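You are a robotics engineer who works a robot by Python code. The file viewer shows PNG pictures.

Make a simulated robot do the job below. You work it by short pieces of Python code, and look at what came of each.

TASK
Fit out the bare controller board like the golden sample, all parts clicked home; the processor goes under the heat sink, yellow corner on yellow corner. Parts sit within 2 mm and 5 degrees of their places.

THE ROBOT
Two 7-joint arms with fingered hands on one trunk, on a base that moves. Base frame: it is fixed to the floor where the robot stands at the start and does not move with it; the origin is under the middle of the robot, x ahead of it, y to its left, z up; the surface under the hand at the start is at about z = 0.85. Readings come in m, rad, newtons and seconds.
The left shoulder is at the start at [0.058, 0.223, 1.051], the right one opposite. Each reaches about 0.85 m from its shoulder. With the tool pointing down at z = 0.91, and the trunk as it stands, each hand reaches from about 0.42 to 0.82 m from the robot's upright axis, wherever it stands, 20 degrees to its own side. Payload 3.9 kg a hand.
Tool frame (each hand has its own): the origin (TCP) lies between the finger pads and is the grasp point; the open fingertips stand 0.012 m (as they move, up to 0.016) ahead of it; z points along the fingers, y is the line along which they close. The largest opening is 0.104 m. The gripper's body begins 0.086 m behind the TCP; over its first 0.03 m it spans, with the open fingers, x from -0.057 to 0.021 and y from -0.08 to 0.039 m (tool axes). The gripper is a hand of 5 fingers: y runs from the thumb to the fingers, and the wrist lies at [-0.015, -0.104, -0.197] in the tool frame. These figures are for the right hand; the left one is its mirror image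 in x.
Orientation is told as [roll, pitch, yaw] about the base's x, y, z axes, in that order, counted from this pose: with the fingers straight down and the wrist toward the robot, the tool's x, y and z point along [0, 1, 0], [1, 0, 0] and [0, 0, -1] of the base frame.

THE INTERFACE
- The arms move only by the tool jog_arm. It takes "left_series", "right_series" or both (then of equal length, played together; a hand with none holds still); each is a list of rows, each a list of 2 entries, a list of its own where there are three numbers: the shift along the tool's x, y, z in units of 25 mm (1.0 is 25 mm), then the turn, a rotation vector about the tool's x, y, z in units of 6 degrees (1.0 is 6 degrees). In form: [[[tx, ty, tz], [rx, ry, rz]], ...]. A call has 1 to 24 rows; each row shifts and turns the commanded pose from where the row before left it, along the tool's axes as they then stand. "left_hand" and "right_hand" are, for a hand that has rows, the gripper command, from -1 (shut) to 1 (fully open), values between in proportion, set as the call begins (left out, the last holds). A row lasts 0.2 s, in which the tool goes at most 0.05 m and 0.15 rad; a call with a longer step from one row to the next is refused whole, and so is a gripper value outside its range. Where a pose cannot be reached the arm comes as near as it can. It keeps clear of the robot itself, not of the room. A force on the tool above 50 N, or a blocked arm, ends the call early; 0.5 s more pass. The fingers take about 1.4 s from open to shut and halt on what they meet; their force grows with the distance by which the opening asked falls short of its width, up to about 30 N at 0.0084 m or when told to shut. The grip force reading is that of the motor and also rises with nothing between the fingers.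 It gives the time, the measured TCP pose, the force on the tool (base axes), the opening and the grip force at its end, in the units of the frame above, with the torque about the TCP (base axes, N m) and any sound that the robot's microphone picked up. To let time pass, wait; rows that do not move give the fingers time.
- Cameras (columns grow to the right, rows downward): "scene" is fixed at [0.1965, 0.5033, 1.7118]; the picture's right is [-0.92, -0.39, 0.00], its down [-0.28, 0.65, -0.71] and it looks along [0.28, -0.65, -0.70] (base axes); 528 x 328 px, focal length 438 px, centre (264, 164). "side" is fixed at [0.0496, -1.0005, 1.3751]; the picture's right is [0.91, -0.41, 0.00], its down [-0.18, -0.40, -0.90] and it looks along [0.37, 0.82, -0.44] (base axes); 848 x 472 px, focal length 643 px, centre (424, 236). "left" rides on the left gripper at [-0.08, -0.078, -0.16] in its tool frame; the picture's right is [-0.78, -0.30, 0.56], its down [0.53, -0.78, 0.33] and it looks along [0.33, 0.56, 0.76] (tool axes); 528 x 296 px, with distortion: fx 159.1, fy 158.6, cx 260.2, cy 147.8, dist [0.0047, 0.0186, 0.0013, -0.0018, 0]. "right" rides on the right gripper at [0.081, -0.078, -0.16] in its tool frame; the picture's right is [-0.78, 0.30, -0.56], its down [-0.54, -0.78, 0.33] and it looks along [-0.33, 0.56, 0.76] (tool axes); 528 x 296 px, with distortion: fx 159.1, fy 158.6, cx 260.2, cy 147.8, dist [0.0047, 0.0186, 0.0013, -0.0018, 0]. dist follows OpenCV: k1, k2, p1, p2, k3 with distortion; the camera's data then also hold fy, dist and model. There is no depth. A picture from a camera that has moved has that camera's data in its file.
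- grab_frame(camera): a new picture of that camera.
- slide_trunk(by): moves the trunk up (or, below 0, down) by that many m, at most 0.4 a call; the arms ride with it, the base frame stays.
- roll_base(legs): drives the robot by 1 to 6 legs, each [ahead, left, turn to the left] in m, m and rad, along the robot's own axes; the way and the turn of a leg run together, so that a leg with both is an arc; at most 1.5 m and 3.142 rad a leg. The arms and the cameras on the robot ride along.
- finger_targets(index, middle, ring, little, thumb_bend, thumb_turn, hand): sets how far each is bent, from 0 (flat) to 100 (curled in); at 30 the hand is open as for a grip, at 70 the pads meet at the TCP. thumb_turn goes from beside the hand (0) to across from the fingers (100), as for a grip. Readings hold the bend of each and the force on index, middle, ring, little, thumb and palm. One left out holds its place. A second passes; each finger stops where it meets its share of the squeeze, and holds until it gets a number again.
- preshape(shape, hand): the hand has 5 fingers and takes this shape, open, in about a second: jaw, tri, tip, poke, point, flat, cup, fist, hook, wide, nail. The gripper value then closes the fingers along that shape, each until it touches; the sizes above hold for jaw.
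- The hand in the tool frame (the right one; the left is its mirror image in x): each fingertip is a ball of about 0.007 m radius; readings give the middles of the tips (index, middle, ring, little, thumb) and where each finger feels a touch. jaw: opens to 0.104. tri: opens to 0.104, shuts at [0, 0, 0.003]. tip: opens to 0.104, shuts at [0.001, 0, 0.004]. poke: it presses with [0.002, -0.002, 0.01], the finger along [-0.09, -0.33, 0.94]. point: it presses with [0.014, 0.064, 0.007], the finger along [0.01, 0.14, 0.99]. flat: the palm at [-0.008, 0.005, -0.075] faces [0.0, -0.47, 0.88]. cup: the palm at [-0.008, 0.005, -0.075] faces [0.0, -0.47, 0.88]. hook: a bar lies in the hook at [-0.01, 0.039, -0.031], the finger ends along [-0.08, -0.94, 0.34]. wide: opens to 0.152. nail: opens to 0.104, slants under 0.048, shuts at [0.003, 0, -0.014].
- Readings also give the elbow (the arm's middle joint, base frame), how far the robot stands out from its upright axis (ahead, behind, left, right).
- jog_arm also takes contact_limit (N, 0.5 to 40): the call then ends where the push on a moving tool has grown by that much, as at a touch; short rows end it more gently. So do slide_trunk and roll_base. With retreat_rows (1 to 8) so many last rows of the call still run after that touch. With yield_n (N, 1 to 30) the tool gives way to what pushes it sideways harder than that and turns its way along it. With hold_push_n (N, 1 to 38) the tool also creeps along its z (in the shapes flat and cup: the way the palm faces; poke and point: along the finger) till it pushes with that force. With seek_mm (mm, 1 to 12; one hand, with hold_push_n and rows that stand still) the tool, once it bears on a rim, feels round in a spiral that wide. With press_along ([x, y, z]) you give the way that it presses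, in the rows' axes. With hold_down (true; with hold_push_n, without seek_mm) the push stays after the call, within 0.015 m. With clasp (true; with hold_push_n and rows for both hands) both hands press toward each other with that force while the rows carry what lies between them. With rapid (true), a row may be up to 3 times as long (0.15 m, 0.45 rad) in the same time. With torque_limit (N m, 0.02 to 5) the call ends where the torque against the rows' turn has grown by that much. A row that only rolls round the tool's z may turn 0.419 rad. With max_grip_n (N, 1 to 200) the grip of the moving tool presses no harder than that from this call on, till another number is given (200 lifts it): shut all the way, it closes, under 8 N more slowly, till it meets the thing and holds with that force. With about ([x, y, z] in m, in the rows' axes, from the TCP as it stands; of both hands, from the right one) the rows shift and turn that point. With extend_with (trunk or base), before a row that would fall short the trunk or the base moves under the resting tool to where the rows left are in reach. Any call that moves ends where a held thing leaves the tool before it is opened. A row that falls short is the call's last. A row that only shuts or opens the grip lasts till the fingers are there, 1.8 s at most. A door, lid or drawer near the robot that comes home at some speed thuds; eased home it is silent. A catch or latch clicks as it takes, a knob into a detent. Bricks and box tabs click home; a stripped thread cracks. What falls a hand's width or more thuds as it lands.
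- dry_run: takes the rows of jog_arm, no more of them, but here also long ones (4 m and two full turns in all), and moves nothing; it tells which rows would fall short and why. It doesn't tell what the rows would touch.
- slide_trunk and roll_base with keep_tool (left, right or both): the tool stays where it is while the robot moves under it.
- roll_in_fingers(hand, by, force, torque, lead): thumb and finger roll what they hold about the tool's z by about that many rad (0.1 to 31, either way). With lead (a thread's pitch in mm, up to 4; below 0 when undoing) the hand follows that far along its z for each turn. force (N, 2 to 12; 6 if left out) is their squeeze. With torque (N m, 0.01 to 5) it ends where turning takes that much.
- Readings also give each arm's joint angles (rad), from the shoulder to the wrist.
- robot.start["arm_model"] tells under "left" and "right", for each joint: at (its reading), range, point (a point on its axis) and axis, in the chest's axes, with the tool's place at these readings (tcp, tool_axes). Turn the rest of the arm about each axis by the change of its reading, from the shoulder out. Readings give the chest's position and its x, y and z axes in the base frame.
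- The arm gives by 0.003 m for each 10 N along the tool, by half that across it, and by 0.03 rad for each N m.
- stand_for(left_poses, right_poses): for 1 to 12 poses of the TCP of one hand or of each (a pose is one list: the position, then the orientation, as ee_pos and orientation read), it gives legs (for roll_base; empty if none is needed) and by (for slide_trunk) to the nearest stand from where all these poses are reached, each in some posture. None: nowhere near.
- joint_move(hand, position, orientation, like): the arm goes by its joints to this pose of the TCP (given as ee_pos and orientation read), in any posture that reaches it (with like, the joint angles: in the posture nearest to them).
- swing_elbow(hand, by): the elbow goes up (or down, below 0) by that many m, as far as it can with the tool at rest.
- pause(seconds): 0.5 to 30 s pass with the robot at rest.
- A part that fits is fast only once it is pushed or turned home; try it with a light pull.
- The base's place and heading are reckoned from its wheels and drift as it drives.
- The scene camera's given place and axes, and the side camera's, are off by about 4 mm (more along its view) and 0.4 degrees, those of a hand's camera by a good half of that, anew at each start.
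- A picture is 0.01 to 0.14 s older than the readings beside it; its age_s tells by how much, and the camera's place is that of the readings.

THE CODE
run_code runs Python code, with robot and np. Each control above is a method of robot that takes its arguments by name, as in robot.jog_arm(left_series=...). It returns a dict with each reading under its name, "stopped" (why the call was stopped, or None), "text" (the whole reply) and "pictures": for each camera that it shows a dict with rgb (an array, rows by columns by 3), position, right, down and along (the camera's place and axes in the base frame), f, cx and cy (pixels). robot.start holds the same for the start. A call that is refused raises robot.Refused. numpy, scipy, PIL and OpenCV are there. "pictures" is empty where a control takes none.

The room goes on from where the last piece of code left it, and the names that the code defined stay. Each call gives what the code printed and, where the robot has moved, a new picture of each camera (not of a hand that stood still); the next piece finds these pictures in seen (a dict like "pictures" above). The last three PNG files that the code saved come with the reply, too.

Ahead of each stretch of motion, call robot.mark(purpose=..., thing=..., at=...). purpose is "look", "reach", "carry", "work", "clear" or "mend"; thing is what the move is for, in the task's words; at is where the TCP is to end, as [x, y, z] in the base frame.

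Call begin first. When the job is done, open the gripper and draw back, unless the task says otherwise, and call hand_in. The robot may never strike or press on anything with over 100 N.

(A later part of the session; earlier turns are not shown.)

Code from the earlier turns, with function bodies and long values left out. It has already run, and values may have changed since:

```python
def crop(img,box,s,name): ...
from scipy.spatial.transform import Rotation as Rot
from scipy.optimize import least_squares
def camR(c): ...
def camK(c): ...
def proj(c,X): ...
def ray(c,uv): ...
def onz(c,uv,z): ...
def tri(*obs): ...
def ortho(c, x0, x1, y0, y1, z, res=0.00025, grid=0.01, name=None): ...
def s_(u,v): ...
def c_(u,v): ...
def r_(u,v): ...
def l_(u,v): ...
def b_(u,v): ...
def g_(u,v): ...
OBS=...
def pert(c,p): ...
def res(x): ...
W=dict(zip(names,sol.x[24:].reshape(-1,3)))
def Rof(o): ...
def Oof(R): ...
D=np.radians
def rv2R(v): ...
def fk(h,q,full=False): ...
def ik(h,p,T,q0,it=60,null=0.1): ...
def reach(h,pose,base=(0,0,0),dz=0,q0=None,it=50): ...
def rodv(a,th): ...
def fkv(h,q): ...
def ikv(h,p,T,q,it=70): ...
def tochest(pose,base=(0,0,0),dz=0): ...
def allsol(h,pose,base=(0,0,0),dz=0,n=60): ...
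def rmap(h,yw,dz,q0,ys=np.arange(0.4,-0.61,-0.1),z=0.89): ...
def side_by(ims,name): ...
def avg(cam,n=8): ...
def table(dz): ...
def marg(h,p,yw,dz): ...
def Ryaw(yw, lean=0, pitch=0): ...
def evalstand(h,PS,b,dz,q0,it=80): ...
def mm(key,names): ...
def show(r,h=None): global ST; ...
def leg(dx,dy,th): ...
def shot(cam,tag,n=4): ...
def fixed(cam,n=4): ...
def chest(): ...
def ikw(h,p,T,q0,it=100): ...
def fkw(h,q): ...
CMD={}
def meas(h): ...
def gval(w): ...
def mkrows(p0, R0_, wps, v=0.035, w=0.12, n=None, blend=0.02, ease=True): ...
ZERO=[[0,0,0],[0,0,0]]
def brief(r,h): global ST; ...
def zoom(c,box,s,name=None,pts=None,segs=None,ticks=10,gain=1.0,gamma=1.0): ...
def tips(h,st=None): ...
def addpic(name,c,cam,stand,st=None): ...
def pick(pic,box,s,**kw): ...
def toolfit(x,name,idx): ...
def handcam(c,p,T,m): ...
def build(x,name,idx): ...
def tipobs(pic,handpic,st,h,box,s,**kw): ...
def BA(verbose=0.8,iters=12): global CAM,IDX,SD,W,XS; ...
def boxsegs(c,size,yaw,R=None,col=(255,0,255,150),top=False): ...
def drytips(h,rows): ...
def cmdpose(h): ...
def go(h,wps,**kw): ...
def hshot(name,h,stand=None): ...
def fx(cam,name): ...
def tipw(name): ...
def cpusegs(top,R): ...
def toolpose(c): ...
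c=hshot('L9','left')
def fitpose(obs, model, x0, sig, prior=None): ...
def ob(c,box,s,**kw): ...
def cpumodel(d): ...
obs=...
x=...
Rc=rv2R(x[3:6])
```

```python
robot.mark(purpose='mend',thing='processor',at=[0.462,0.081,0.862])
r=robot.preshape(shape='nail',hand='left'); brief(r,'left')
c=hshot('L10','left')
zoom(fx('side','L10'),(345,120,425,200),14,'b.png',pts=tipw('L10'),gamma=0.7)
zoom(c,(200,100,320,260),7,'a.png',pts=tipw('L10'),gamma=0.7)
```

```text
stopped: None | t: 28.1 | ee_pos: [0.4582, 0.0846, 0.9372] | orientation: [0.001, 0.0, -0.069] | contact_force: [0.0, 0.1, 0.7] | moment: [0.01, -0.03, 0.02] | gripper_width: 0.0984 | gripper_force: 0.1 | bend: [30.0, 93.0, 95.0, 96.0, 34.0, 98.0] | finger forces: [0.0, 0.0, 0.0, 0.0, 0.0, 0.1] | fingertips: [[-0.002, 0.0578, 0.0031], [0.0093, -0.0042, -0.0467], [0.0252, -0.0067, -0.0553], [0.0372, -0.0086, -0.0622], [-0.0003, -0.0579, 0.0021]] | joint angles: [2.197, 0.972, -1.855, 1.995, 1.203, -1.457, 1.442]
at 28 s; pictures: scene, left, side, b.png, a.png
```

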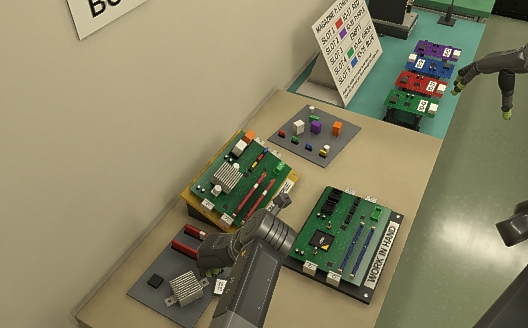

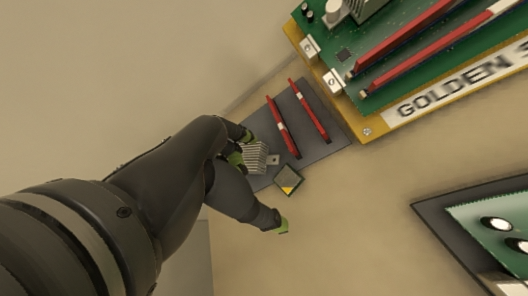

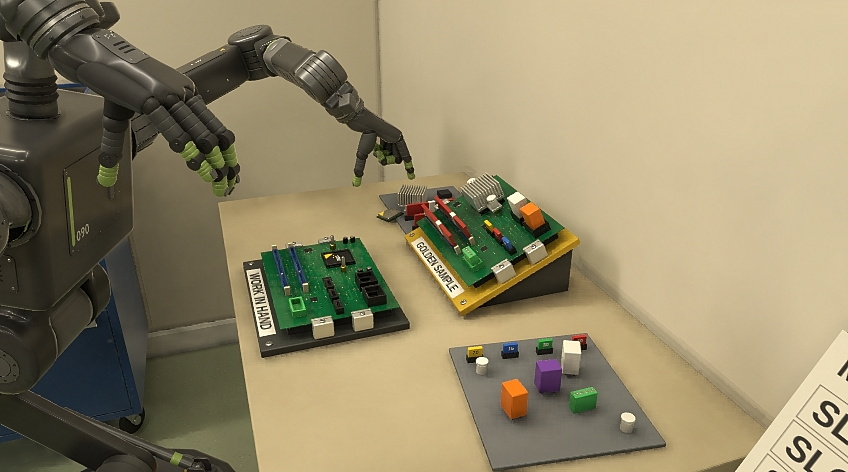

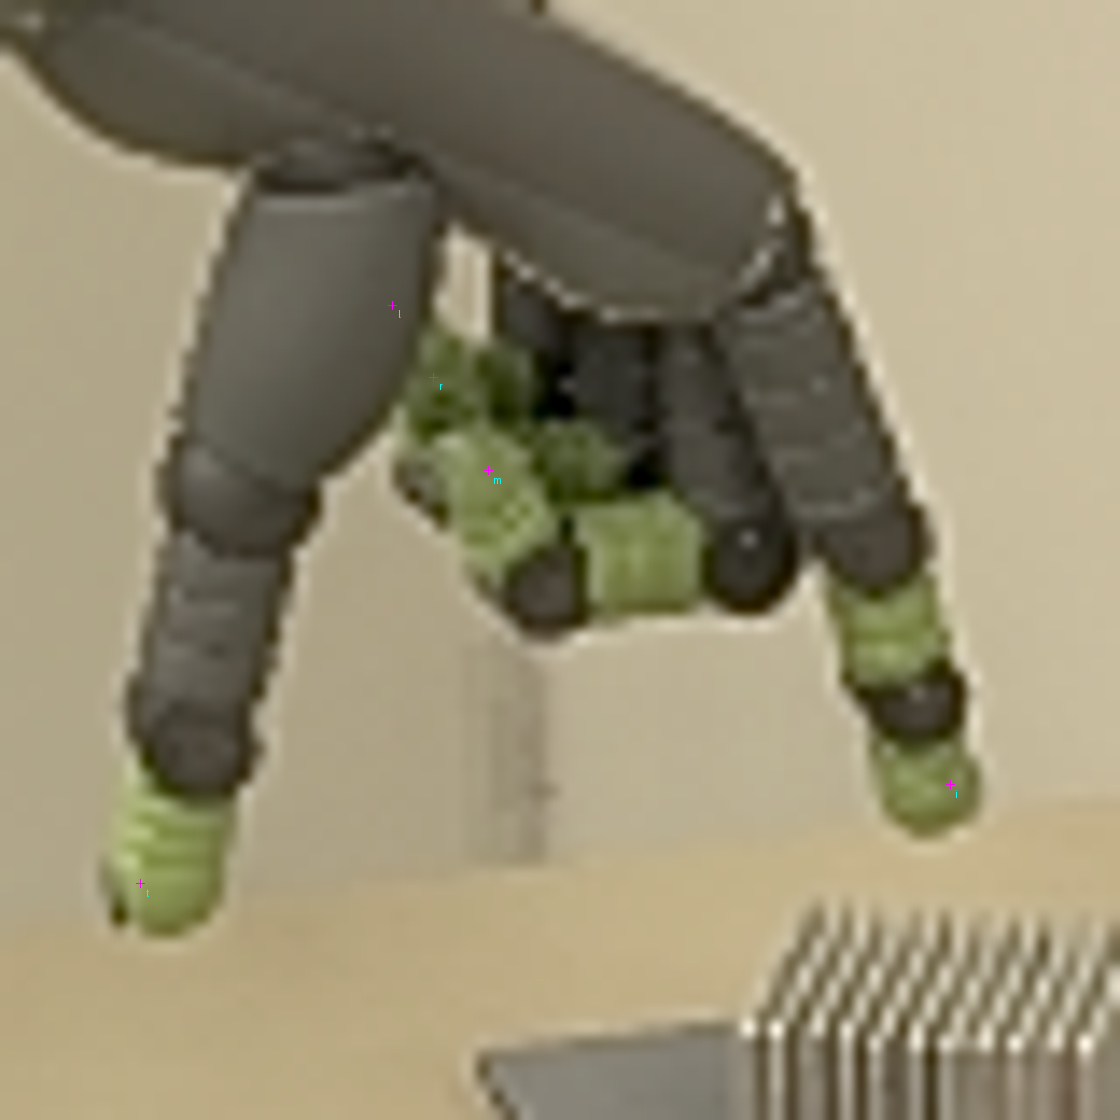

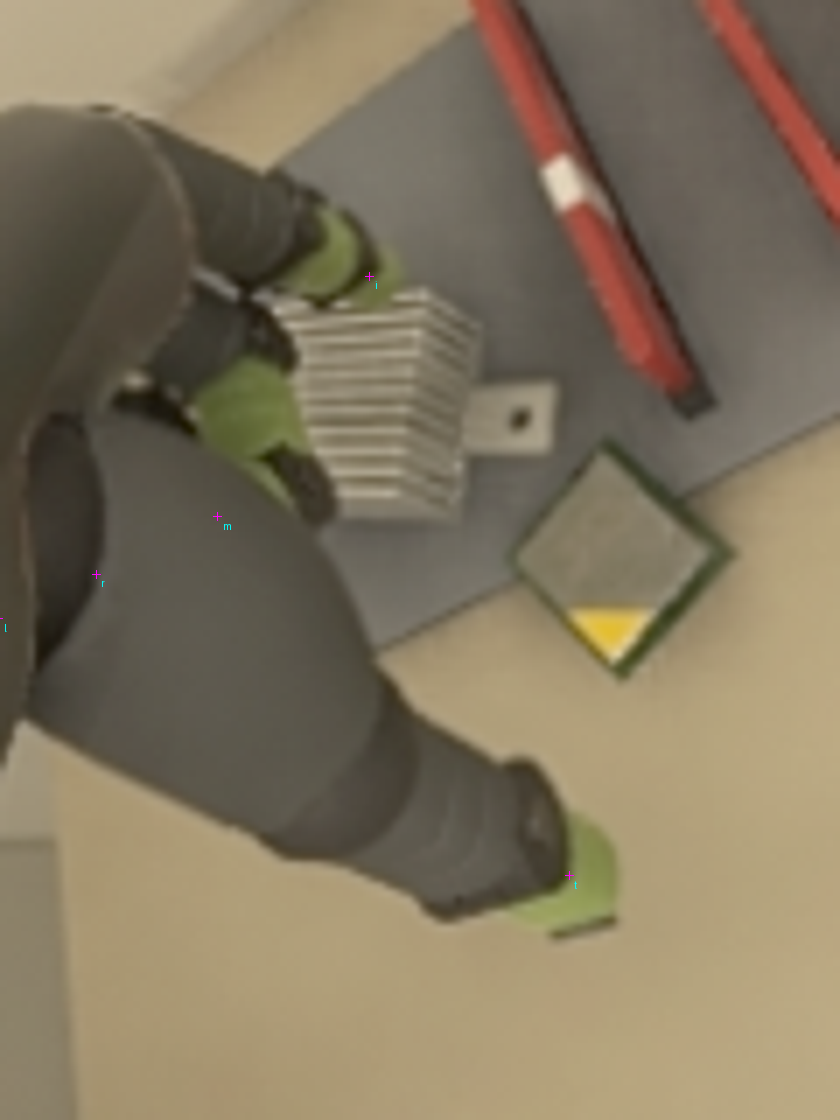

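```python
r=go('left',[([0.463,0.081,0.895],Ryaw(15.7))],grip=gval(0.046),v=0.012,still=1)
c=hshot('L11','left')
zoom(fx('side','L11'),(360,160,425,230),16,'b.png',pts=tipw('L11'),gamma=0.7)
zoom(c,(220,120,330,230),10,'a.png',pts=tipw('L11'),gamma=0.7)
```

```text
stopped: None | t: 29.8 | ee_pos: [0.4631, 0.0807, 0.895] | orientation: [0.0, 0.002, 0.278] | contact_force: [-0.3, 0.0, 0.6] | moment: [-0.01, 0.0, 0.03] | gripper_width: 0.0456 | gripper_force: 0.0 | bend: [61.0, 93.0, 95.0, 96.0, 40.0, 100.0] | finger forces: [0.0, 0.0, 0.0, 0.0, 0.0, 0.1] | fingertips: [[-0.0008, 0.0303, -0.0132], [0.0097, -0.0041, -0.0475], [0.0252, -0.0067, -0.0553], [0.0364, -0.0084, -0.0621], [-0.0014, -0.0309, -0.0158]] | joint angles: [2.098, 0.845, -1.901, 1.93, 1.15, -1.597, 1.827] | left joints allow a turn about the tool's z of: [4.189, -1.745]
  miss mm [ 0.1 -0.3  0. ] deg [-0.03  0.11  0.23] rows 7
at 30 s; pictures: scene, left, side, b.png, a.png
```

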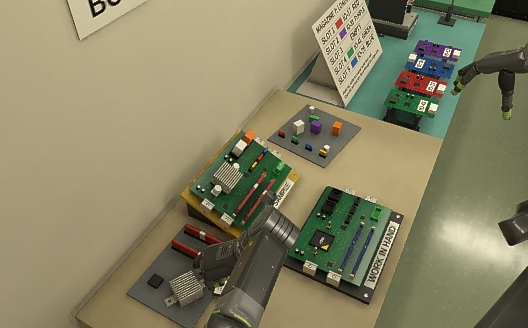

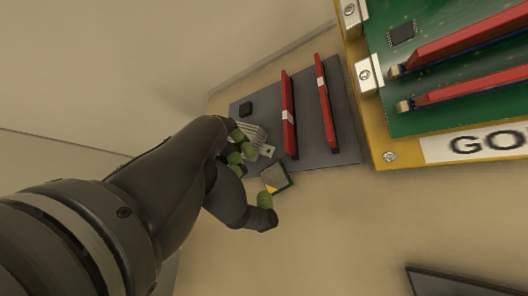

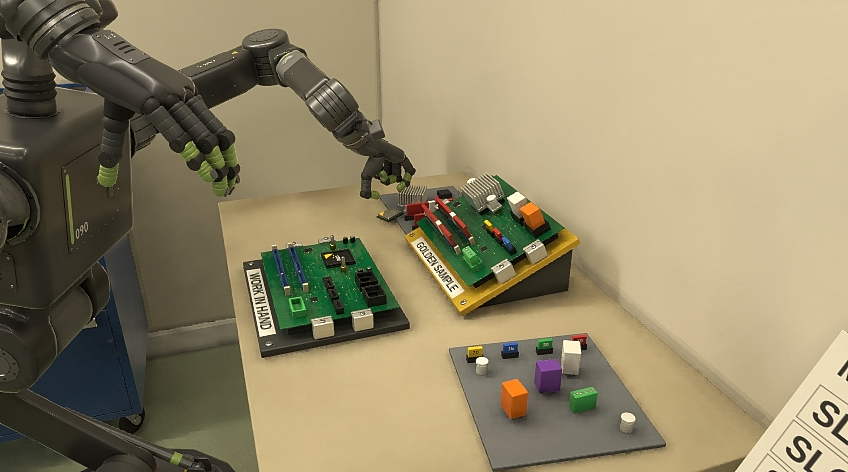

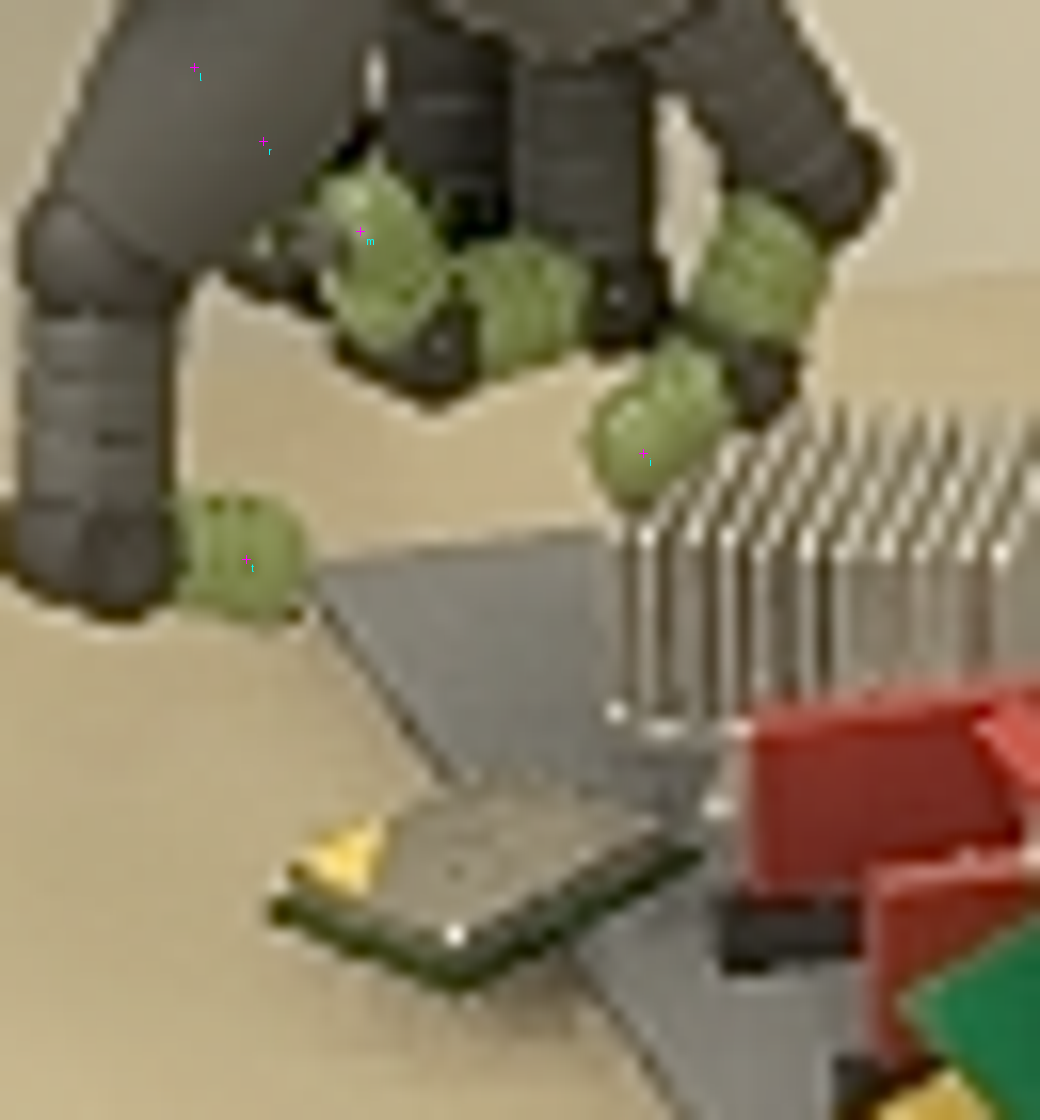

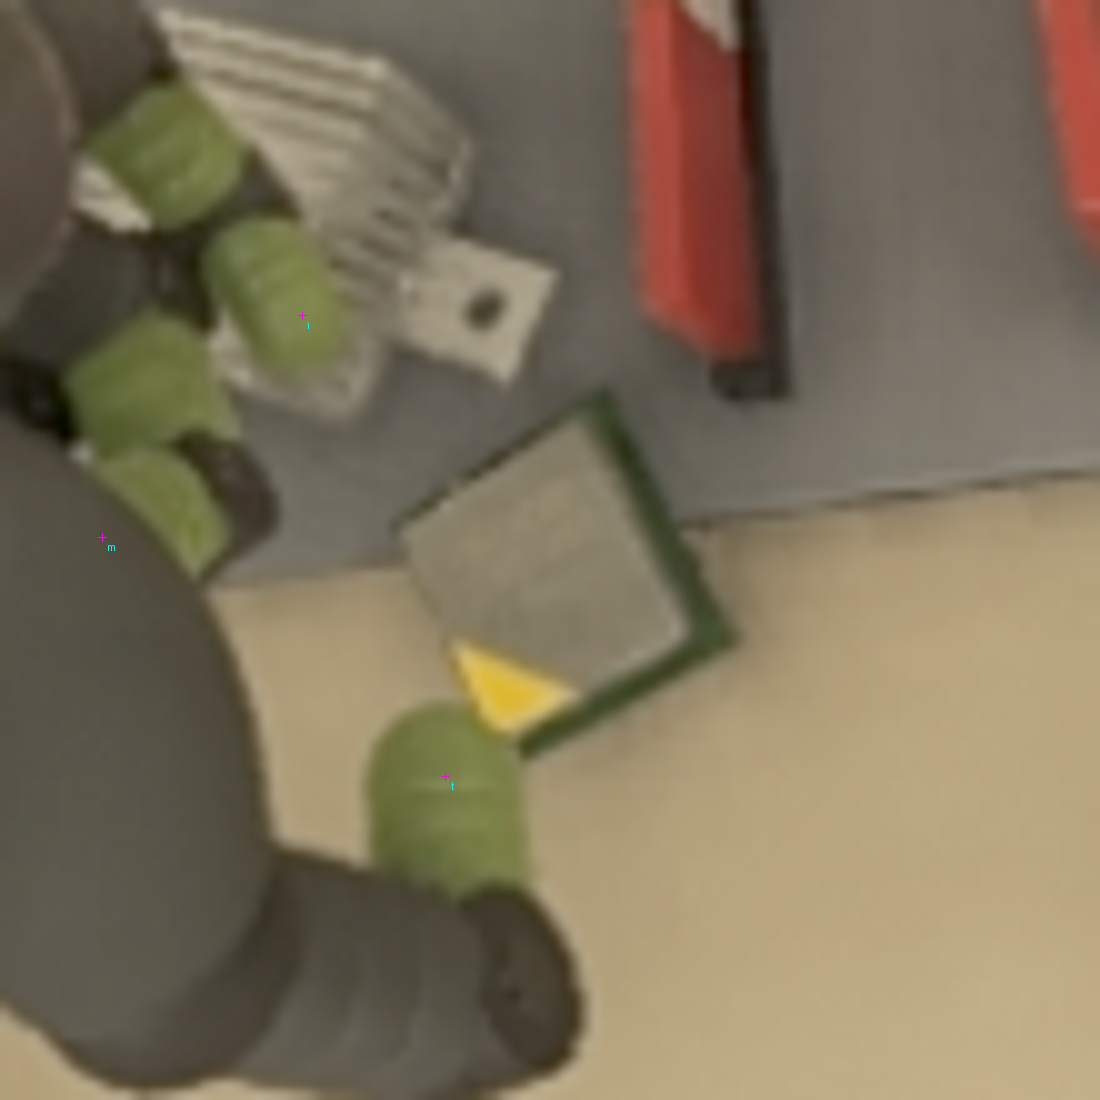

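```python
robot.mark(purpose='mend',thing='processor',at=[0.4674,0.0824,0.849])
r=go('left',[([0.4675,0.0772,0.870],None),([0.4686,0.0785,0.8625],None),([0.4788,0.0933,0.8625],None)],v=0.006,blend=0.004,contact_limit=5)
c=hshot('L12','left')
zoom(fx('side','L12'),(360,160,445,235),14,'b.png',pts=tipw('L12'),gamma=0.7)
zoom(c,(205,110,335,240),9,'a.png',pts={**W,**tipw('L12')},gamma=0.7)
```

```text
stopped: None | t: 32.7 | ee_pos: [0.4767, 0.0934, 0.863] | orientation: [0.001, 0.0, 0.274] | contact_force: [-0.4, 0.4, 1.0] | moment: [-0.02, -0.06, -0.04] | gripper_width: 0.0452 | gripper_force: 0.0 | bend: [61.0, 93.0, 95.0, 96.0, 39.0, 100.0] | finger forces: [1.0, 0.0, 0.0, 0.0, 0.1, 0.1] | fingertips: [[-0.0017, 0.0297, -0.0124], [0.0097, -0.0041, -0.0475], [0.0252, -0.0067, -0.0553], [0.0368, -0.0088, -0.0617], [-0.0014, -0.0309, -0.0158]] | touch: [[0.0036, 0.0524, -0.0222], -, -, -, -] | joint angles: [2.072, 0.88, -1.958, 1.918, 1.091, -1.52, 1.819] | left joints allow a turn about the tool's z of: [4.189, -1.92]
  miss mm [-2.1  0.1  0.5] deg [ 0.06  0.02 -0.  ] rows 11
at 33 s; pictures: scene, left, side, b.png, a.png
```

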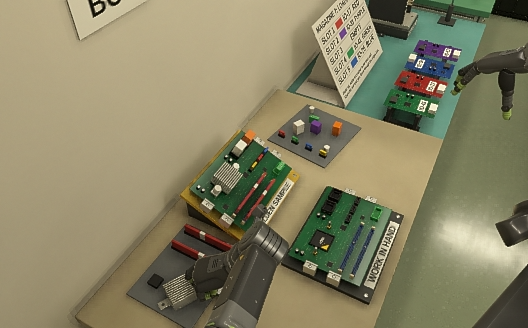

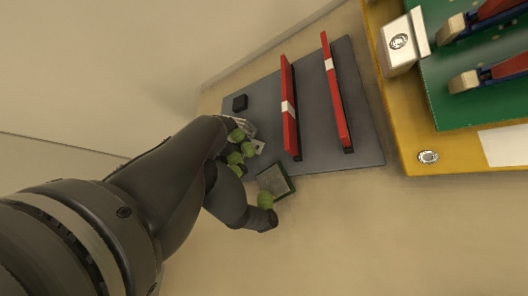

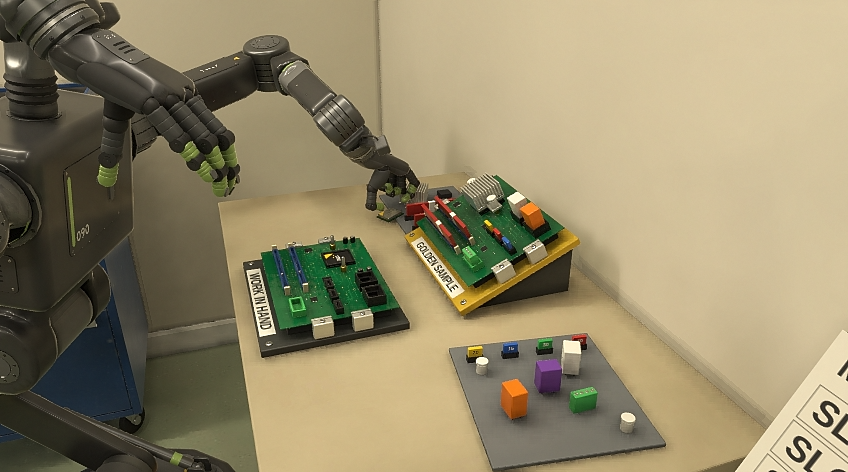

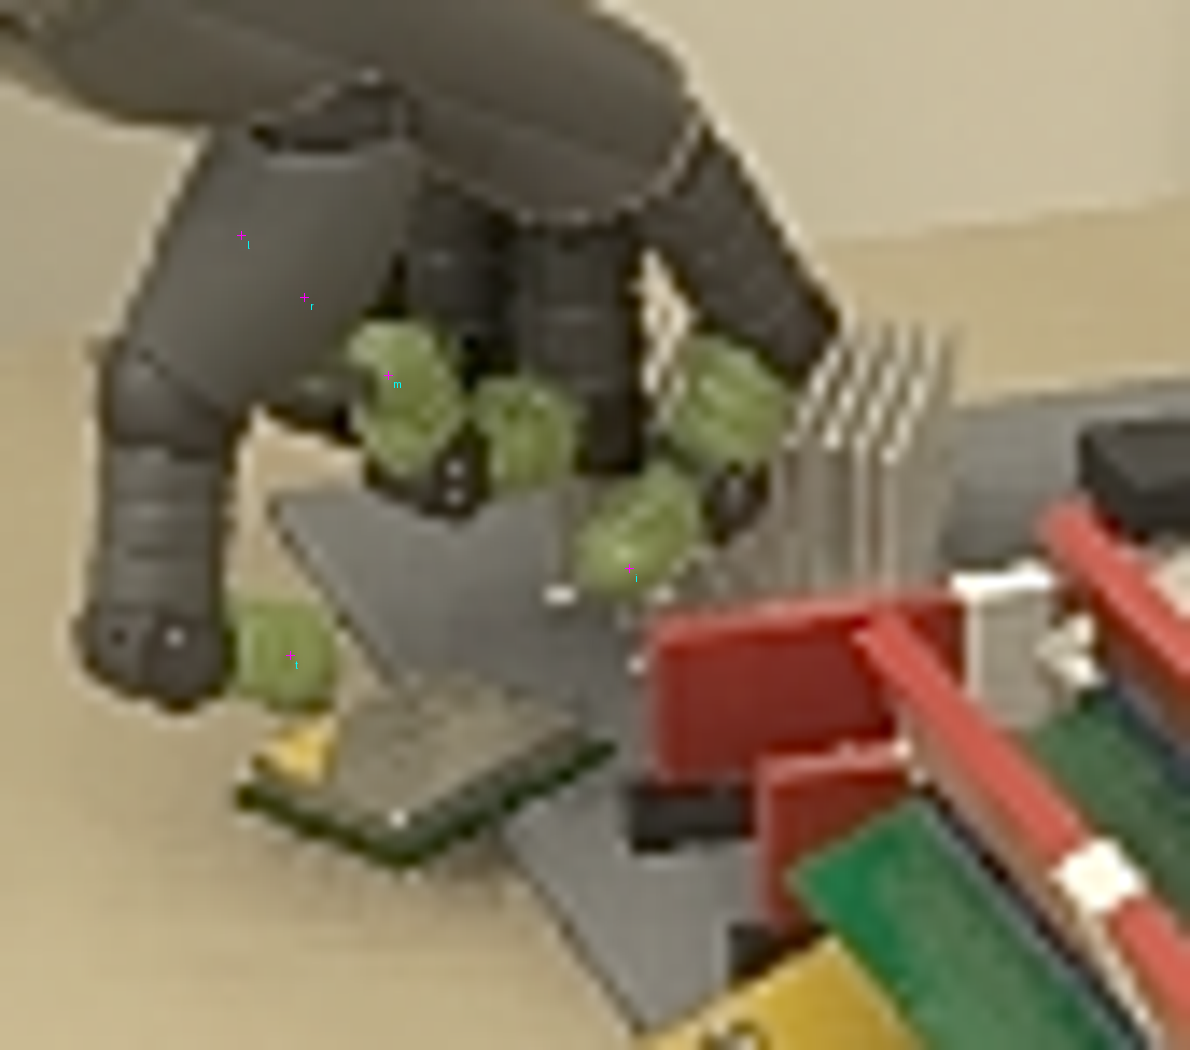

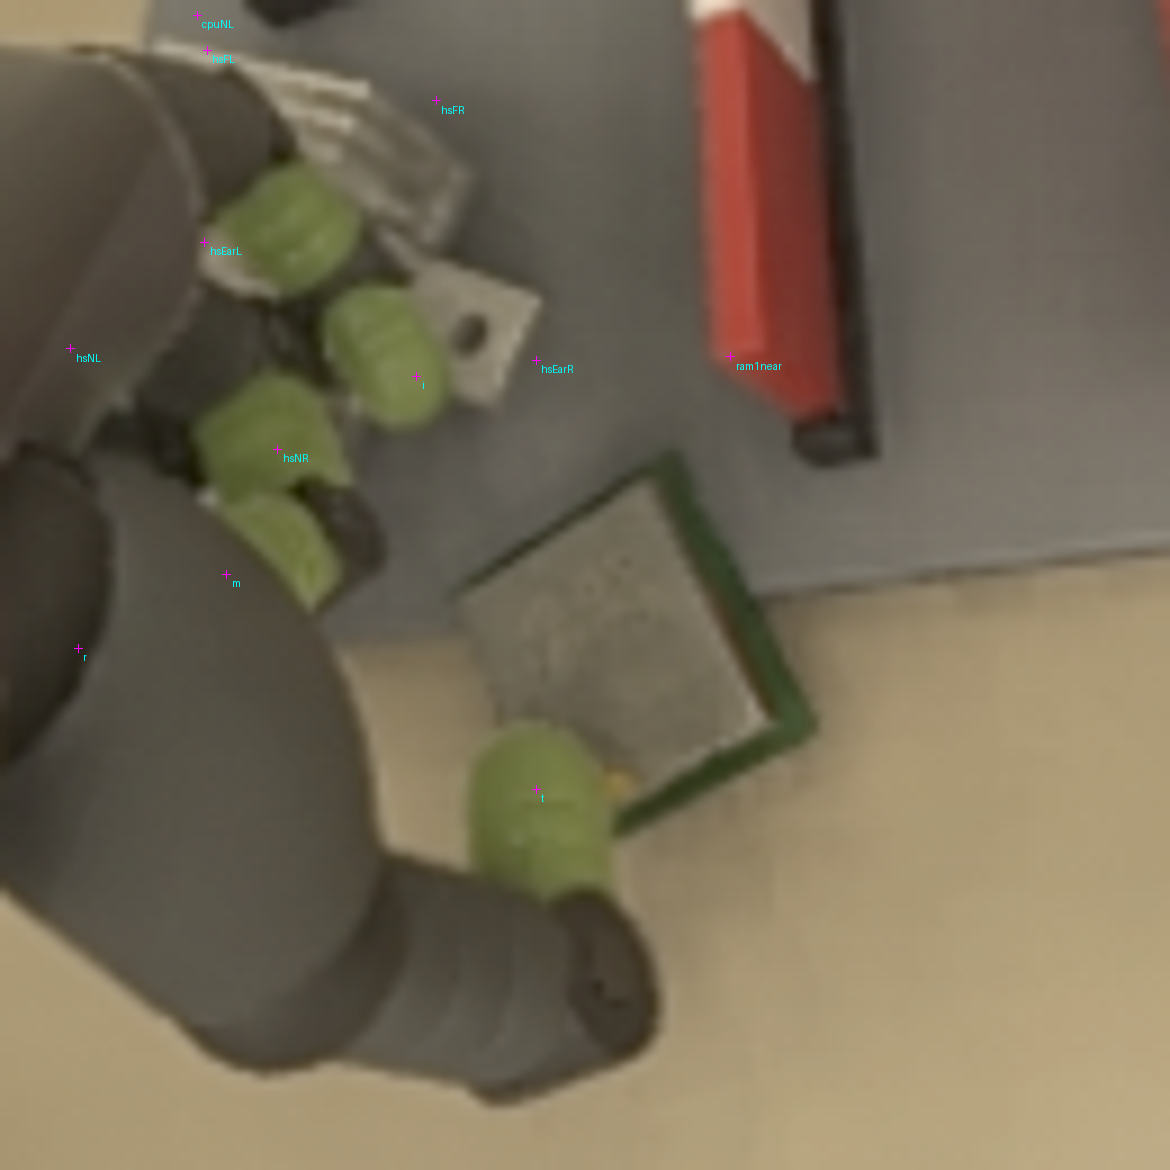

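```python
c=CAM['L12']
for uv in((490,410),(541,300),(470,334),(440,388)):
    p=onz(c,(205+uv[0]/9,110+uv[1]/9),0.861); print(p, rv2R([0,0,-D(15.7)])@(p-[0.4674,0.0824,0]))
Rg=Ryaw(15.7,-5.6); mid=np.array([-0.001,-0.0003,-0.0145])
def tcp_for(pt,R,off): return np.array(pt)-R@np.array(off)
p1=tcp_for([0.4678,0.0828,0.872],Rg,mid); p2=tcp_for([0.4678,0.0828,0.857],Rg,mid)
r=go('left',[(p1,Rg)],v=0.008)
r=go('left',[(p2,Rg)],v=0.002,contact_limit=3,ease=False)
c=hshot('L13','left'); print(tipw('L13'))
zoom(fx('side','L13'),(355,170,430,235),16,'b.png',pts=tipw('L13'),gamma=0.7)
zoom(c,(205,110,335,240),9,'a.png',pts={**tipw('L13')},gamma=0.7)
```

```text
[0.5054 0.0971 0.861 ] [0.0406 0.0038 0.861 ]
[0.5199 0.0868 0.861 ] [ 0.0518 -0.01    0.861 ]
[0.5187 0.0996 0.861 ] [0.054  0.0027 0.861 ]
[0.5117 0.1056 0.861 ] [0.0489 0.0104 0.861 ]
stopped: None | t: 34.4 | ee_pos: [0.4704, 0.0839, 0.8572] | orientation: [0.001, -0.092, 0.275] | contact_force: [-0.8, 0.2, -0.4] | moment: [-0.04, 0.0, 0.03] | gripper_width: 0.0458 | gripper_force: 0.2 | bend: [61.0, 93.0, 95.0, 96.0, 39.0, 100.0] | finger forces: [0.0, 0.1, 0.0, 0.0, 0.0, 0.1] | fingertips: [[-0.0009, 0.0304, -0.0143], [0.0097, -0.0041, -0.0475], [0.0252, -0.0067, -0.0553], [0.0368, -0.0088, -0.0617], [-0.0014, -0.0309, -0.0158]] | joint angles: [2.054, 0.834, -1.977, 1.979, 0.995, -1.574, 1.93] | left joints allow a turn about the tool's z of: [4.363, -1.396]
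  miss mm [ 1.2 -0.3 -0.4] deg [-0.03  0.33  0.06] rows 4
stopped: stopped in row 8 (left hand): the force on the tool changed by as much as was asked; the commanded pose now lies on the row's line, as far along as the tool got | t: 36.7 | ee_pos: [0.4679, 0.0861, 0.847] | orientation: [0.001, -0.099, 0.278] | contact_force: [0.1, 0.3, 2.0] | moment: [0.0, -0.09, 0.0] | gripper_width: 0.0457 | gripper_force: 0.0 | bend: [61.0, 93.0, 95.0, 96.0, 39.0, 100.0] | finger forces: [1.8, 0.0, 0.0, 0.0, 0.0, 0.0] | fingertips: [[-0.0009, 0.0304, -0.0143], [0.0097, -0.0041, -0.0475], [0.0252, -0.0067, -0.0553], [0.0368, -0.0088, -0.0617], [-0.0014, -0.0309, -0.0158]] | touch: [[-0.0051, 0.0272, -0.0056], -, -, -, -] | joint angles: [2.03, 0.836, -1.981, 1.986, 0.967, -1.571, 1.951] | left joints allow a turn about the tool's z of: [4.363, -1.396] | stopped in row 8 (left hand): the force on the tool changed by as much as was asked; the commanded pose now lies on the row's line, as far along as the tool got
  miss mm [-1.3  1.9  4.4] deg [ 0.07 -0.05  0.23] rows 8
  cmd now [0.4692 0.0843 0.8462] [ 0.01 -5.61 15.71]
{'i': array([0.4967, 0.0922, 0.8638]), 'm': array([0.4576, 0.092 , 0.8935]), 'r': array([0.4502, 0.106 , 0.901 ]), 'l': array([0.4444, 0.1164, 0.9072]), 't': array([0.438 , 0.0749, 0.8593])}
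at 37 s; pictures: scene, left, side, b.png, a.png
```

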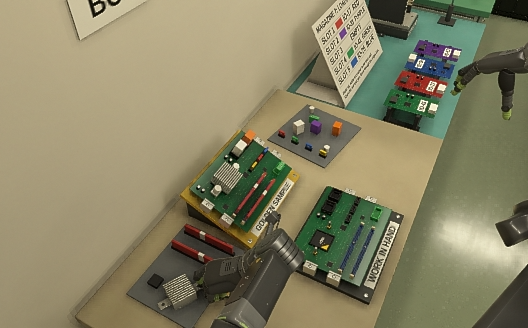

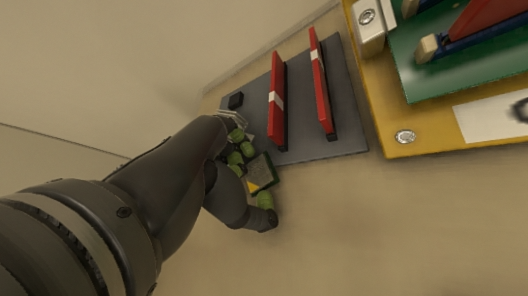

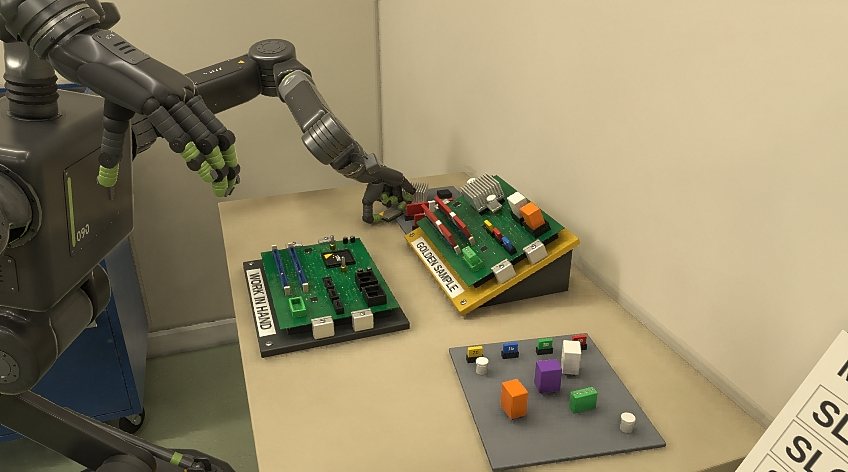

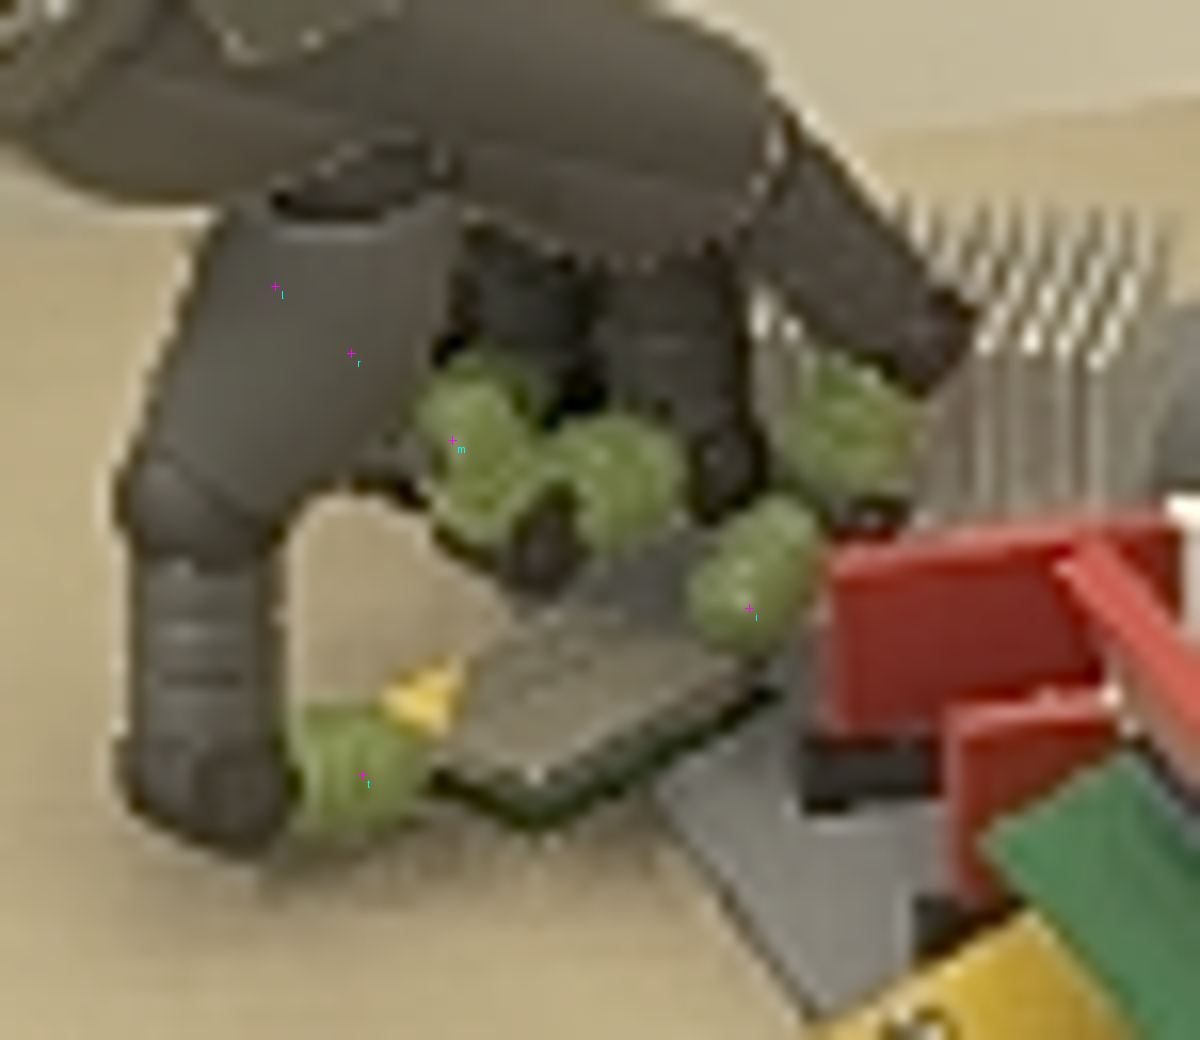

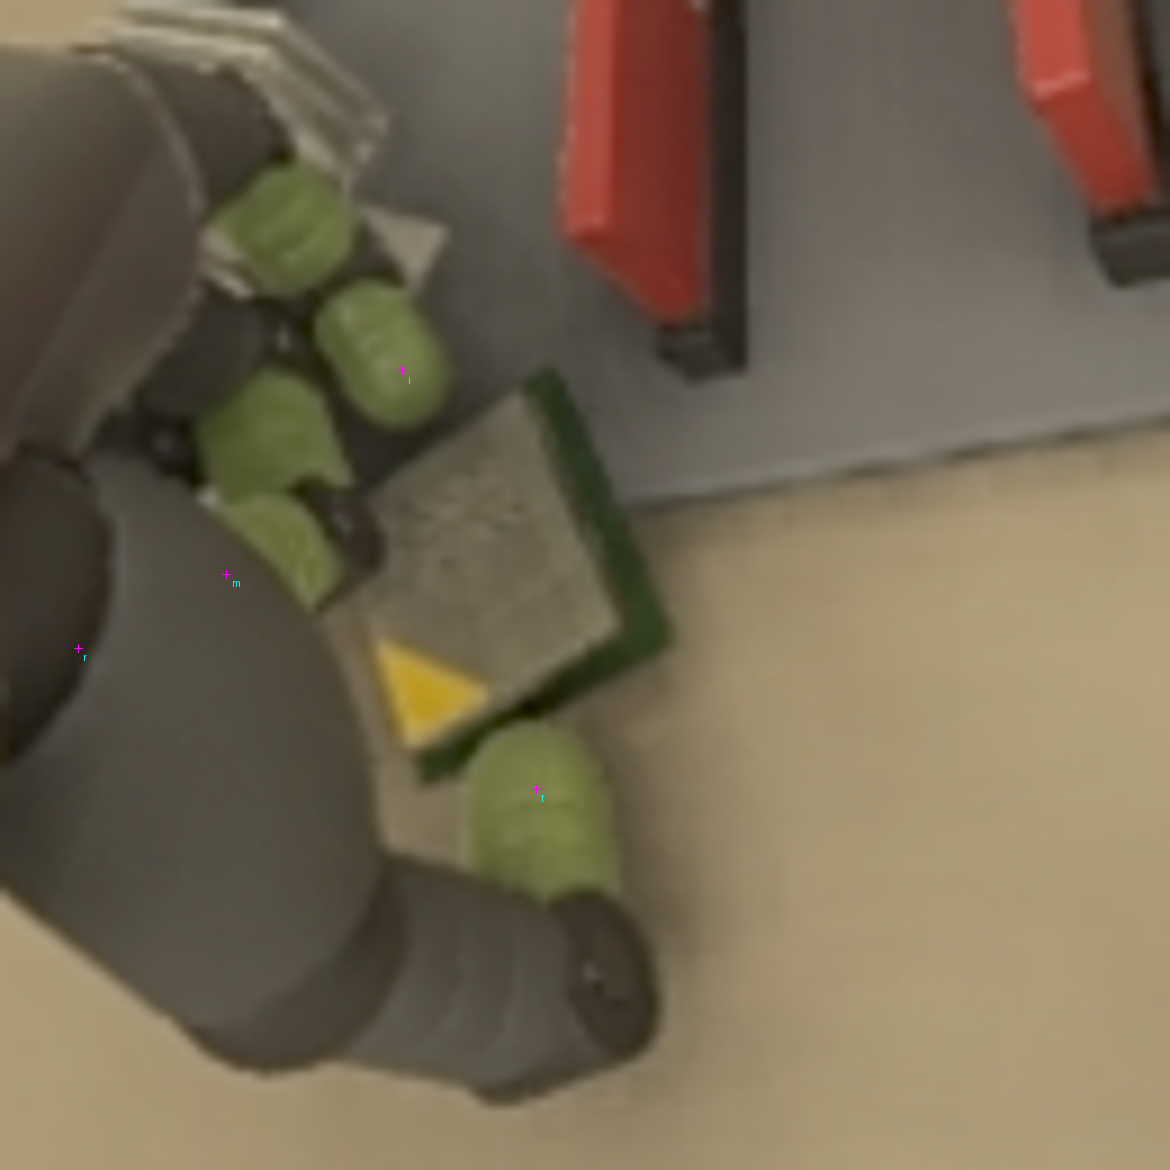

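```python
r=robot.jog_arm(left_series=[ZERO]*2,left_hand=-1,max_grip_n=5,hold_push_n=3); brief(r,'left')
CMD['left']=cmdpose('left'); print(CMD['left'][0])
c=hshot('L14','left'); print(tipw('L14'))
zoom(fx('side','L14'),(355,170,430,235),16,'b.png',pts=tipw('L14'),gamma=0.7)
zoom(c,(220,130,310,230),11,'a.png',pts={**tipw('L14')},gamma=0.7)
```

```text
stopped: None | t: 38.0 | ee_pos: [0.4698, 0.084, 0.846] | orientation: [0.001, -0.098, 0.278] | contact_force: [-1.2, -0.1, 2.4] | mean force: [0.67, 0.62, 2.16] | moment: [0.04, -0.05, 0.03] | gripper_width: 0.0349 | gripper_force: 4.7 | bend: [70.0, 96.0, 98.0, 99.0, 47.0, 100.0] | finger forces: [5.3, 0.1, 0.0, 0.0, 4.8, 0.1] | fingertips: [[-0.003, 0.024, -0.0132], [0.0096, -0.0043, -0.0513], [0.0249, -0.0069, -0.0602], [0.0361, -0.0076, -0.066], [-0.001, -0.0262, -0.0147]] | touch: [[-0.0018, 0.0195, -0.0104], -, -, -, [0.0022, -0.021, -0.0078]] | joint angles: [2.028, 0.833, -1.981, 1.983, 0.969, -1.571, 1.95] | left joints allow a turn about the tool's z of: [4.363, -1.396]
[0.4689 0.0847 0.8466]
{'i': array([0.4919, 0.0876, 0.8617]), 'm': array([0.4579, 0.091 , 0.897 ]), 'r': array([0.4504, 0.1047, 0.9056]), 'l': array([0.4461, 0.1151, 0.9113]), 't': array([0.4432, 0.0758, 0.8584])}
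at 38 s; pictures: scene, left, side, b.png, a.png
```

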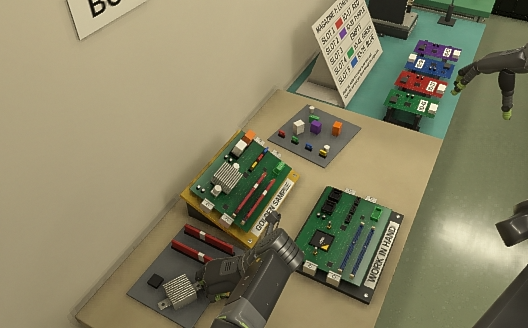

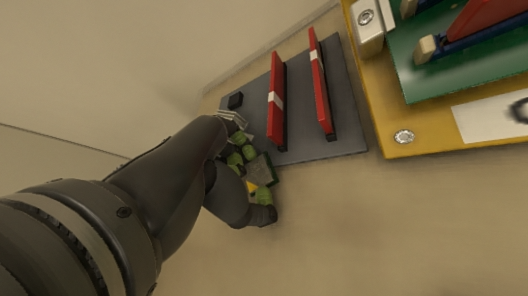

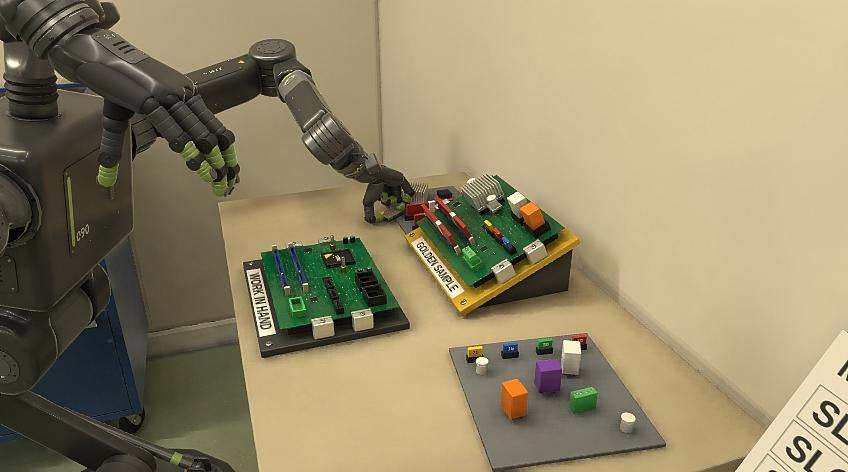

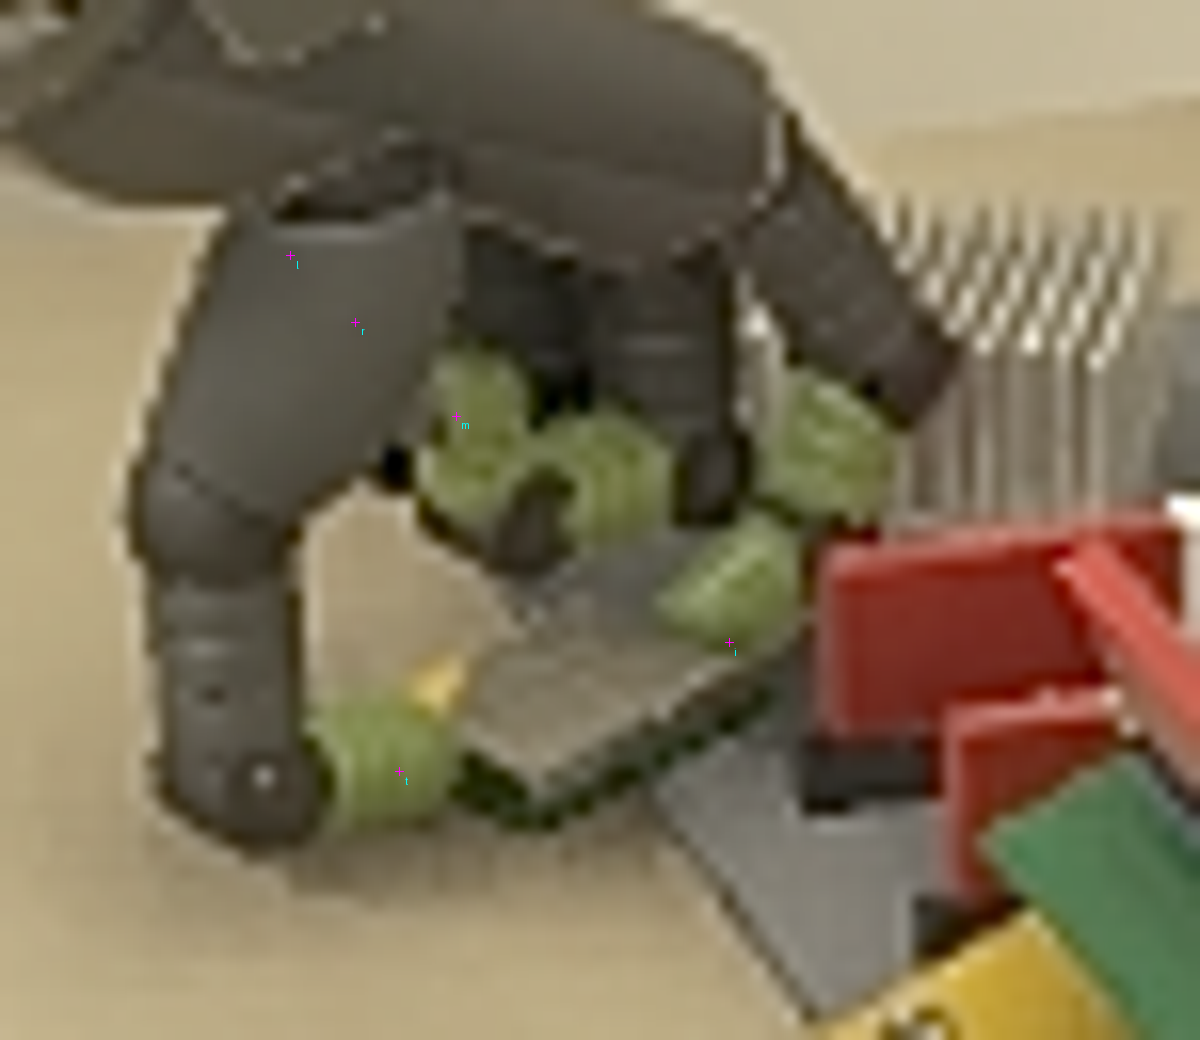

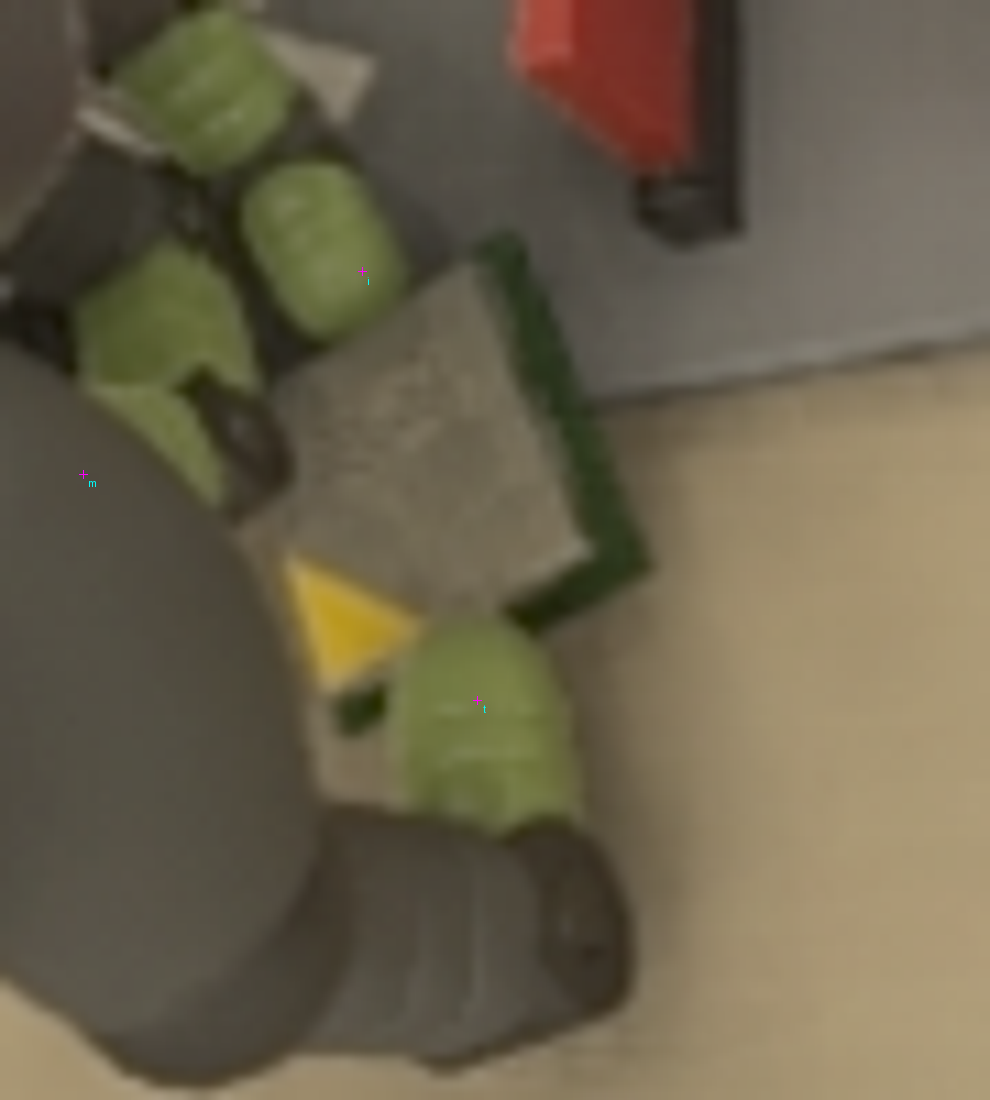

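```python
p,R=CMD['left']
r=go('left',[(p+[0,0,0.014],R)],v=0.005,still=2)
c=hshot('L15','left'); print(tipw('L15'))
zoom(fx('side','L15'),(355,165,430,230),16,'b.png',pts=tipw('L15'),gamma=0.7)
zoom(c,(220,130,310,230),11,'a.png',pts={**tipw('L15')},gamma=0.7)
```

```text
stopped: None | t: 39.6 | ee_pos: [0.4699, 0.0844, 0.8602] | orientation: [0.002, -0.098, 0.278] | contact_force: [-0.5, 0.4, -0.5] | mean force: [-0.49, 0.08, -0.43] | moment: [-0.02, -0.02, -0.01] | gripper_width: 0.0337 | gripper_force: 5.2 | bend: [70.0, 100.0, 100.0, 100.0, 48.0, 100.0] | finger forces: [6.6, 0.0, 0.0, 0.0, 4.0, 0.0] | fingertips: [[-0.003, 0.024, -0.0132], [0.0091, -0.0028, -0.057], [0.0252, -0.005, -0.0636], [0.0375, -0.0062, -0.0697], [-0.001, -0.0262, -0.0147]] | touch: [[-0.0014, 0.02, -0.01], -, -, -, [0.0018, -0.0204, -0.0071]] | joint angles: [2.049, 0.838, -1.963, 1.983, 0.991, -1.587, 1.927] | left joints allow a turn about the tool's z of: [4.363, -1.396]
  miss mm [ 1.  -0.3 -0.4] deg [0.09 0.02 0.25] rows 7
{'i': array([0.492 , 0.0878, 0.8758]), 'm': array([0.459 , 0.0909, 0.9169]), 'r': array([0.4518, 0.1056, 0.9233]), 'l': array([0.4468, 0.1169, 0.9293]), 't': array([0.4432, 0.076 , 0.8725])}
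at 40 s; pictures: scene, left, side, b.png, a.png
```

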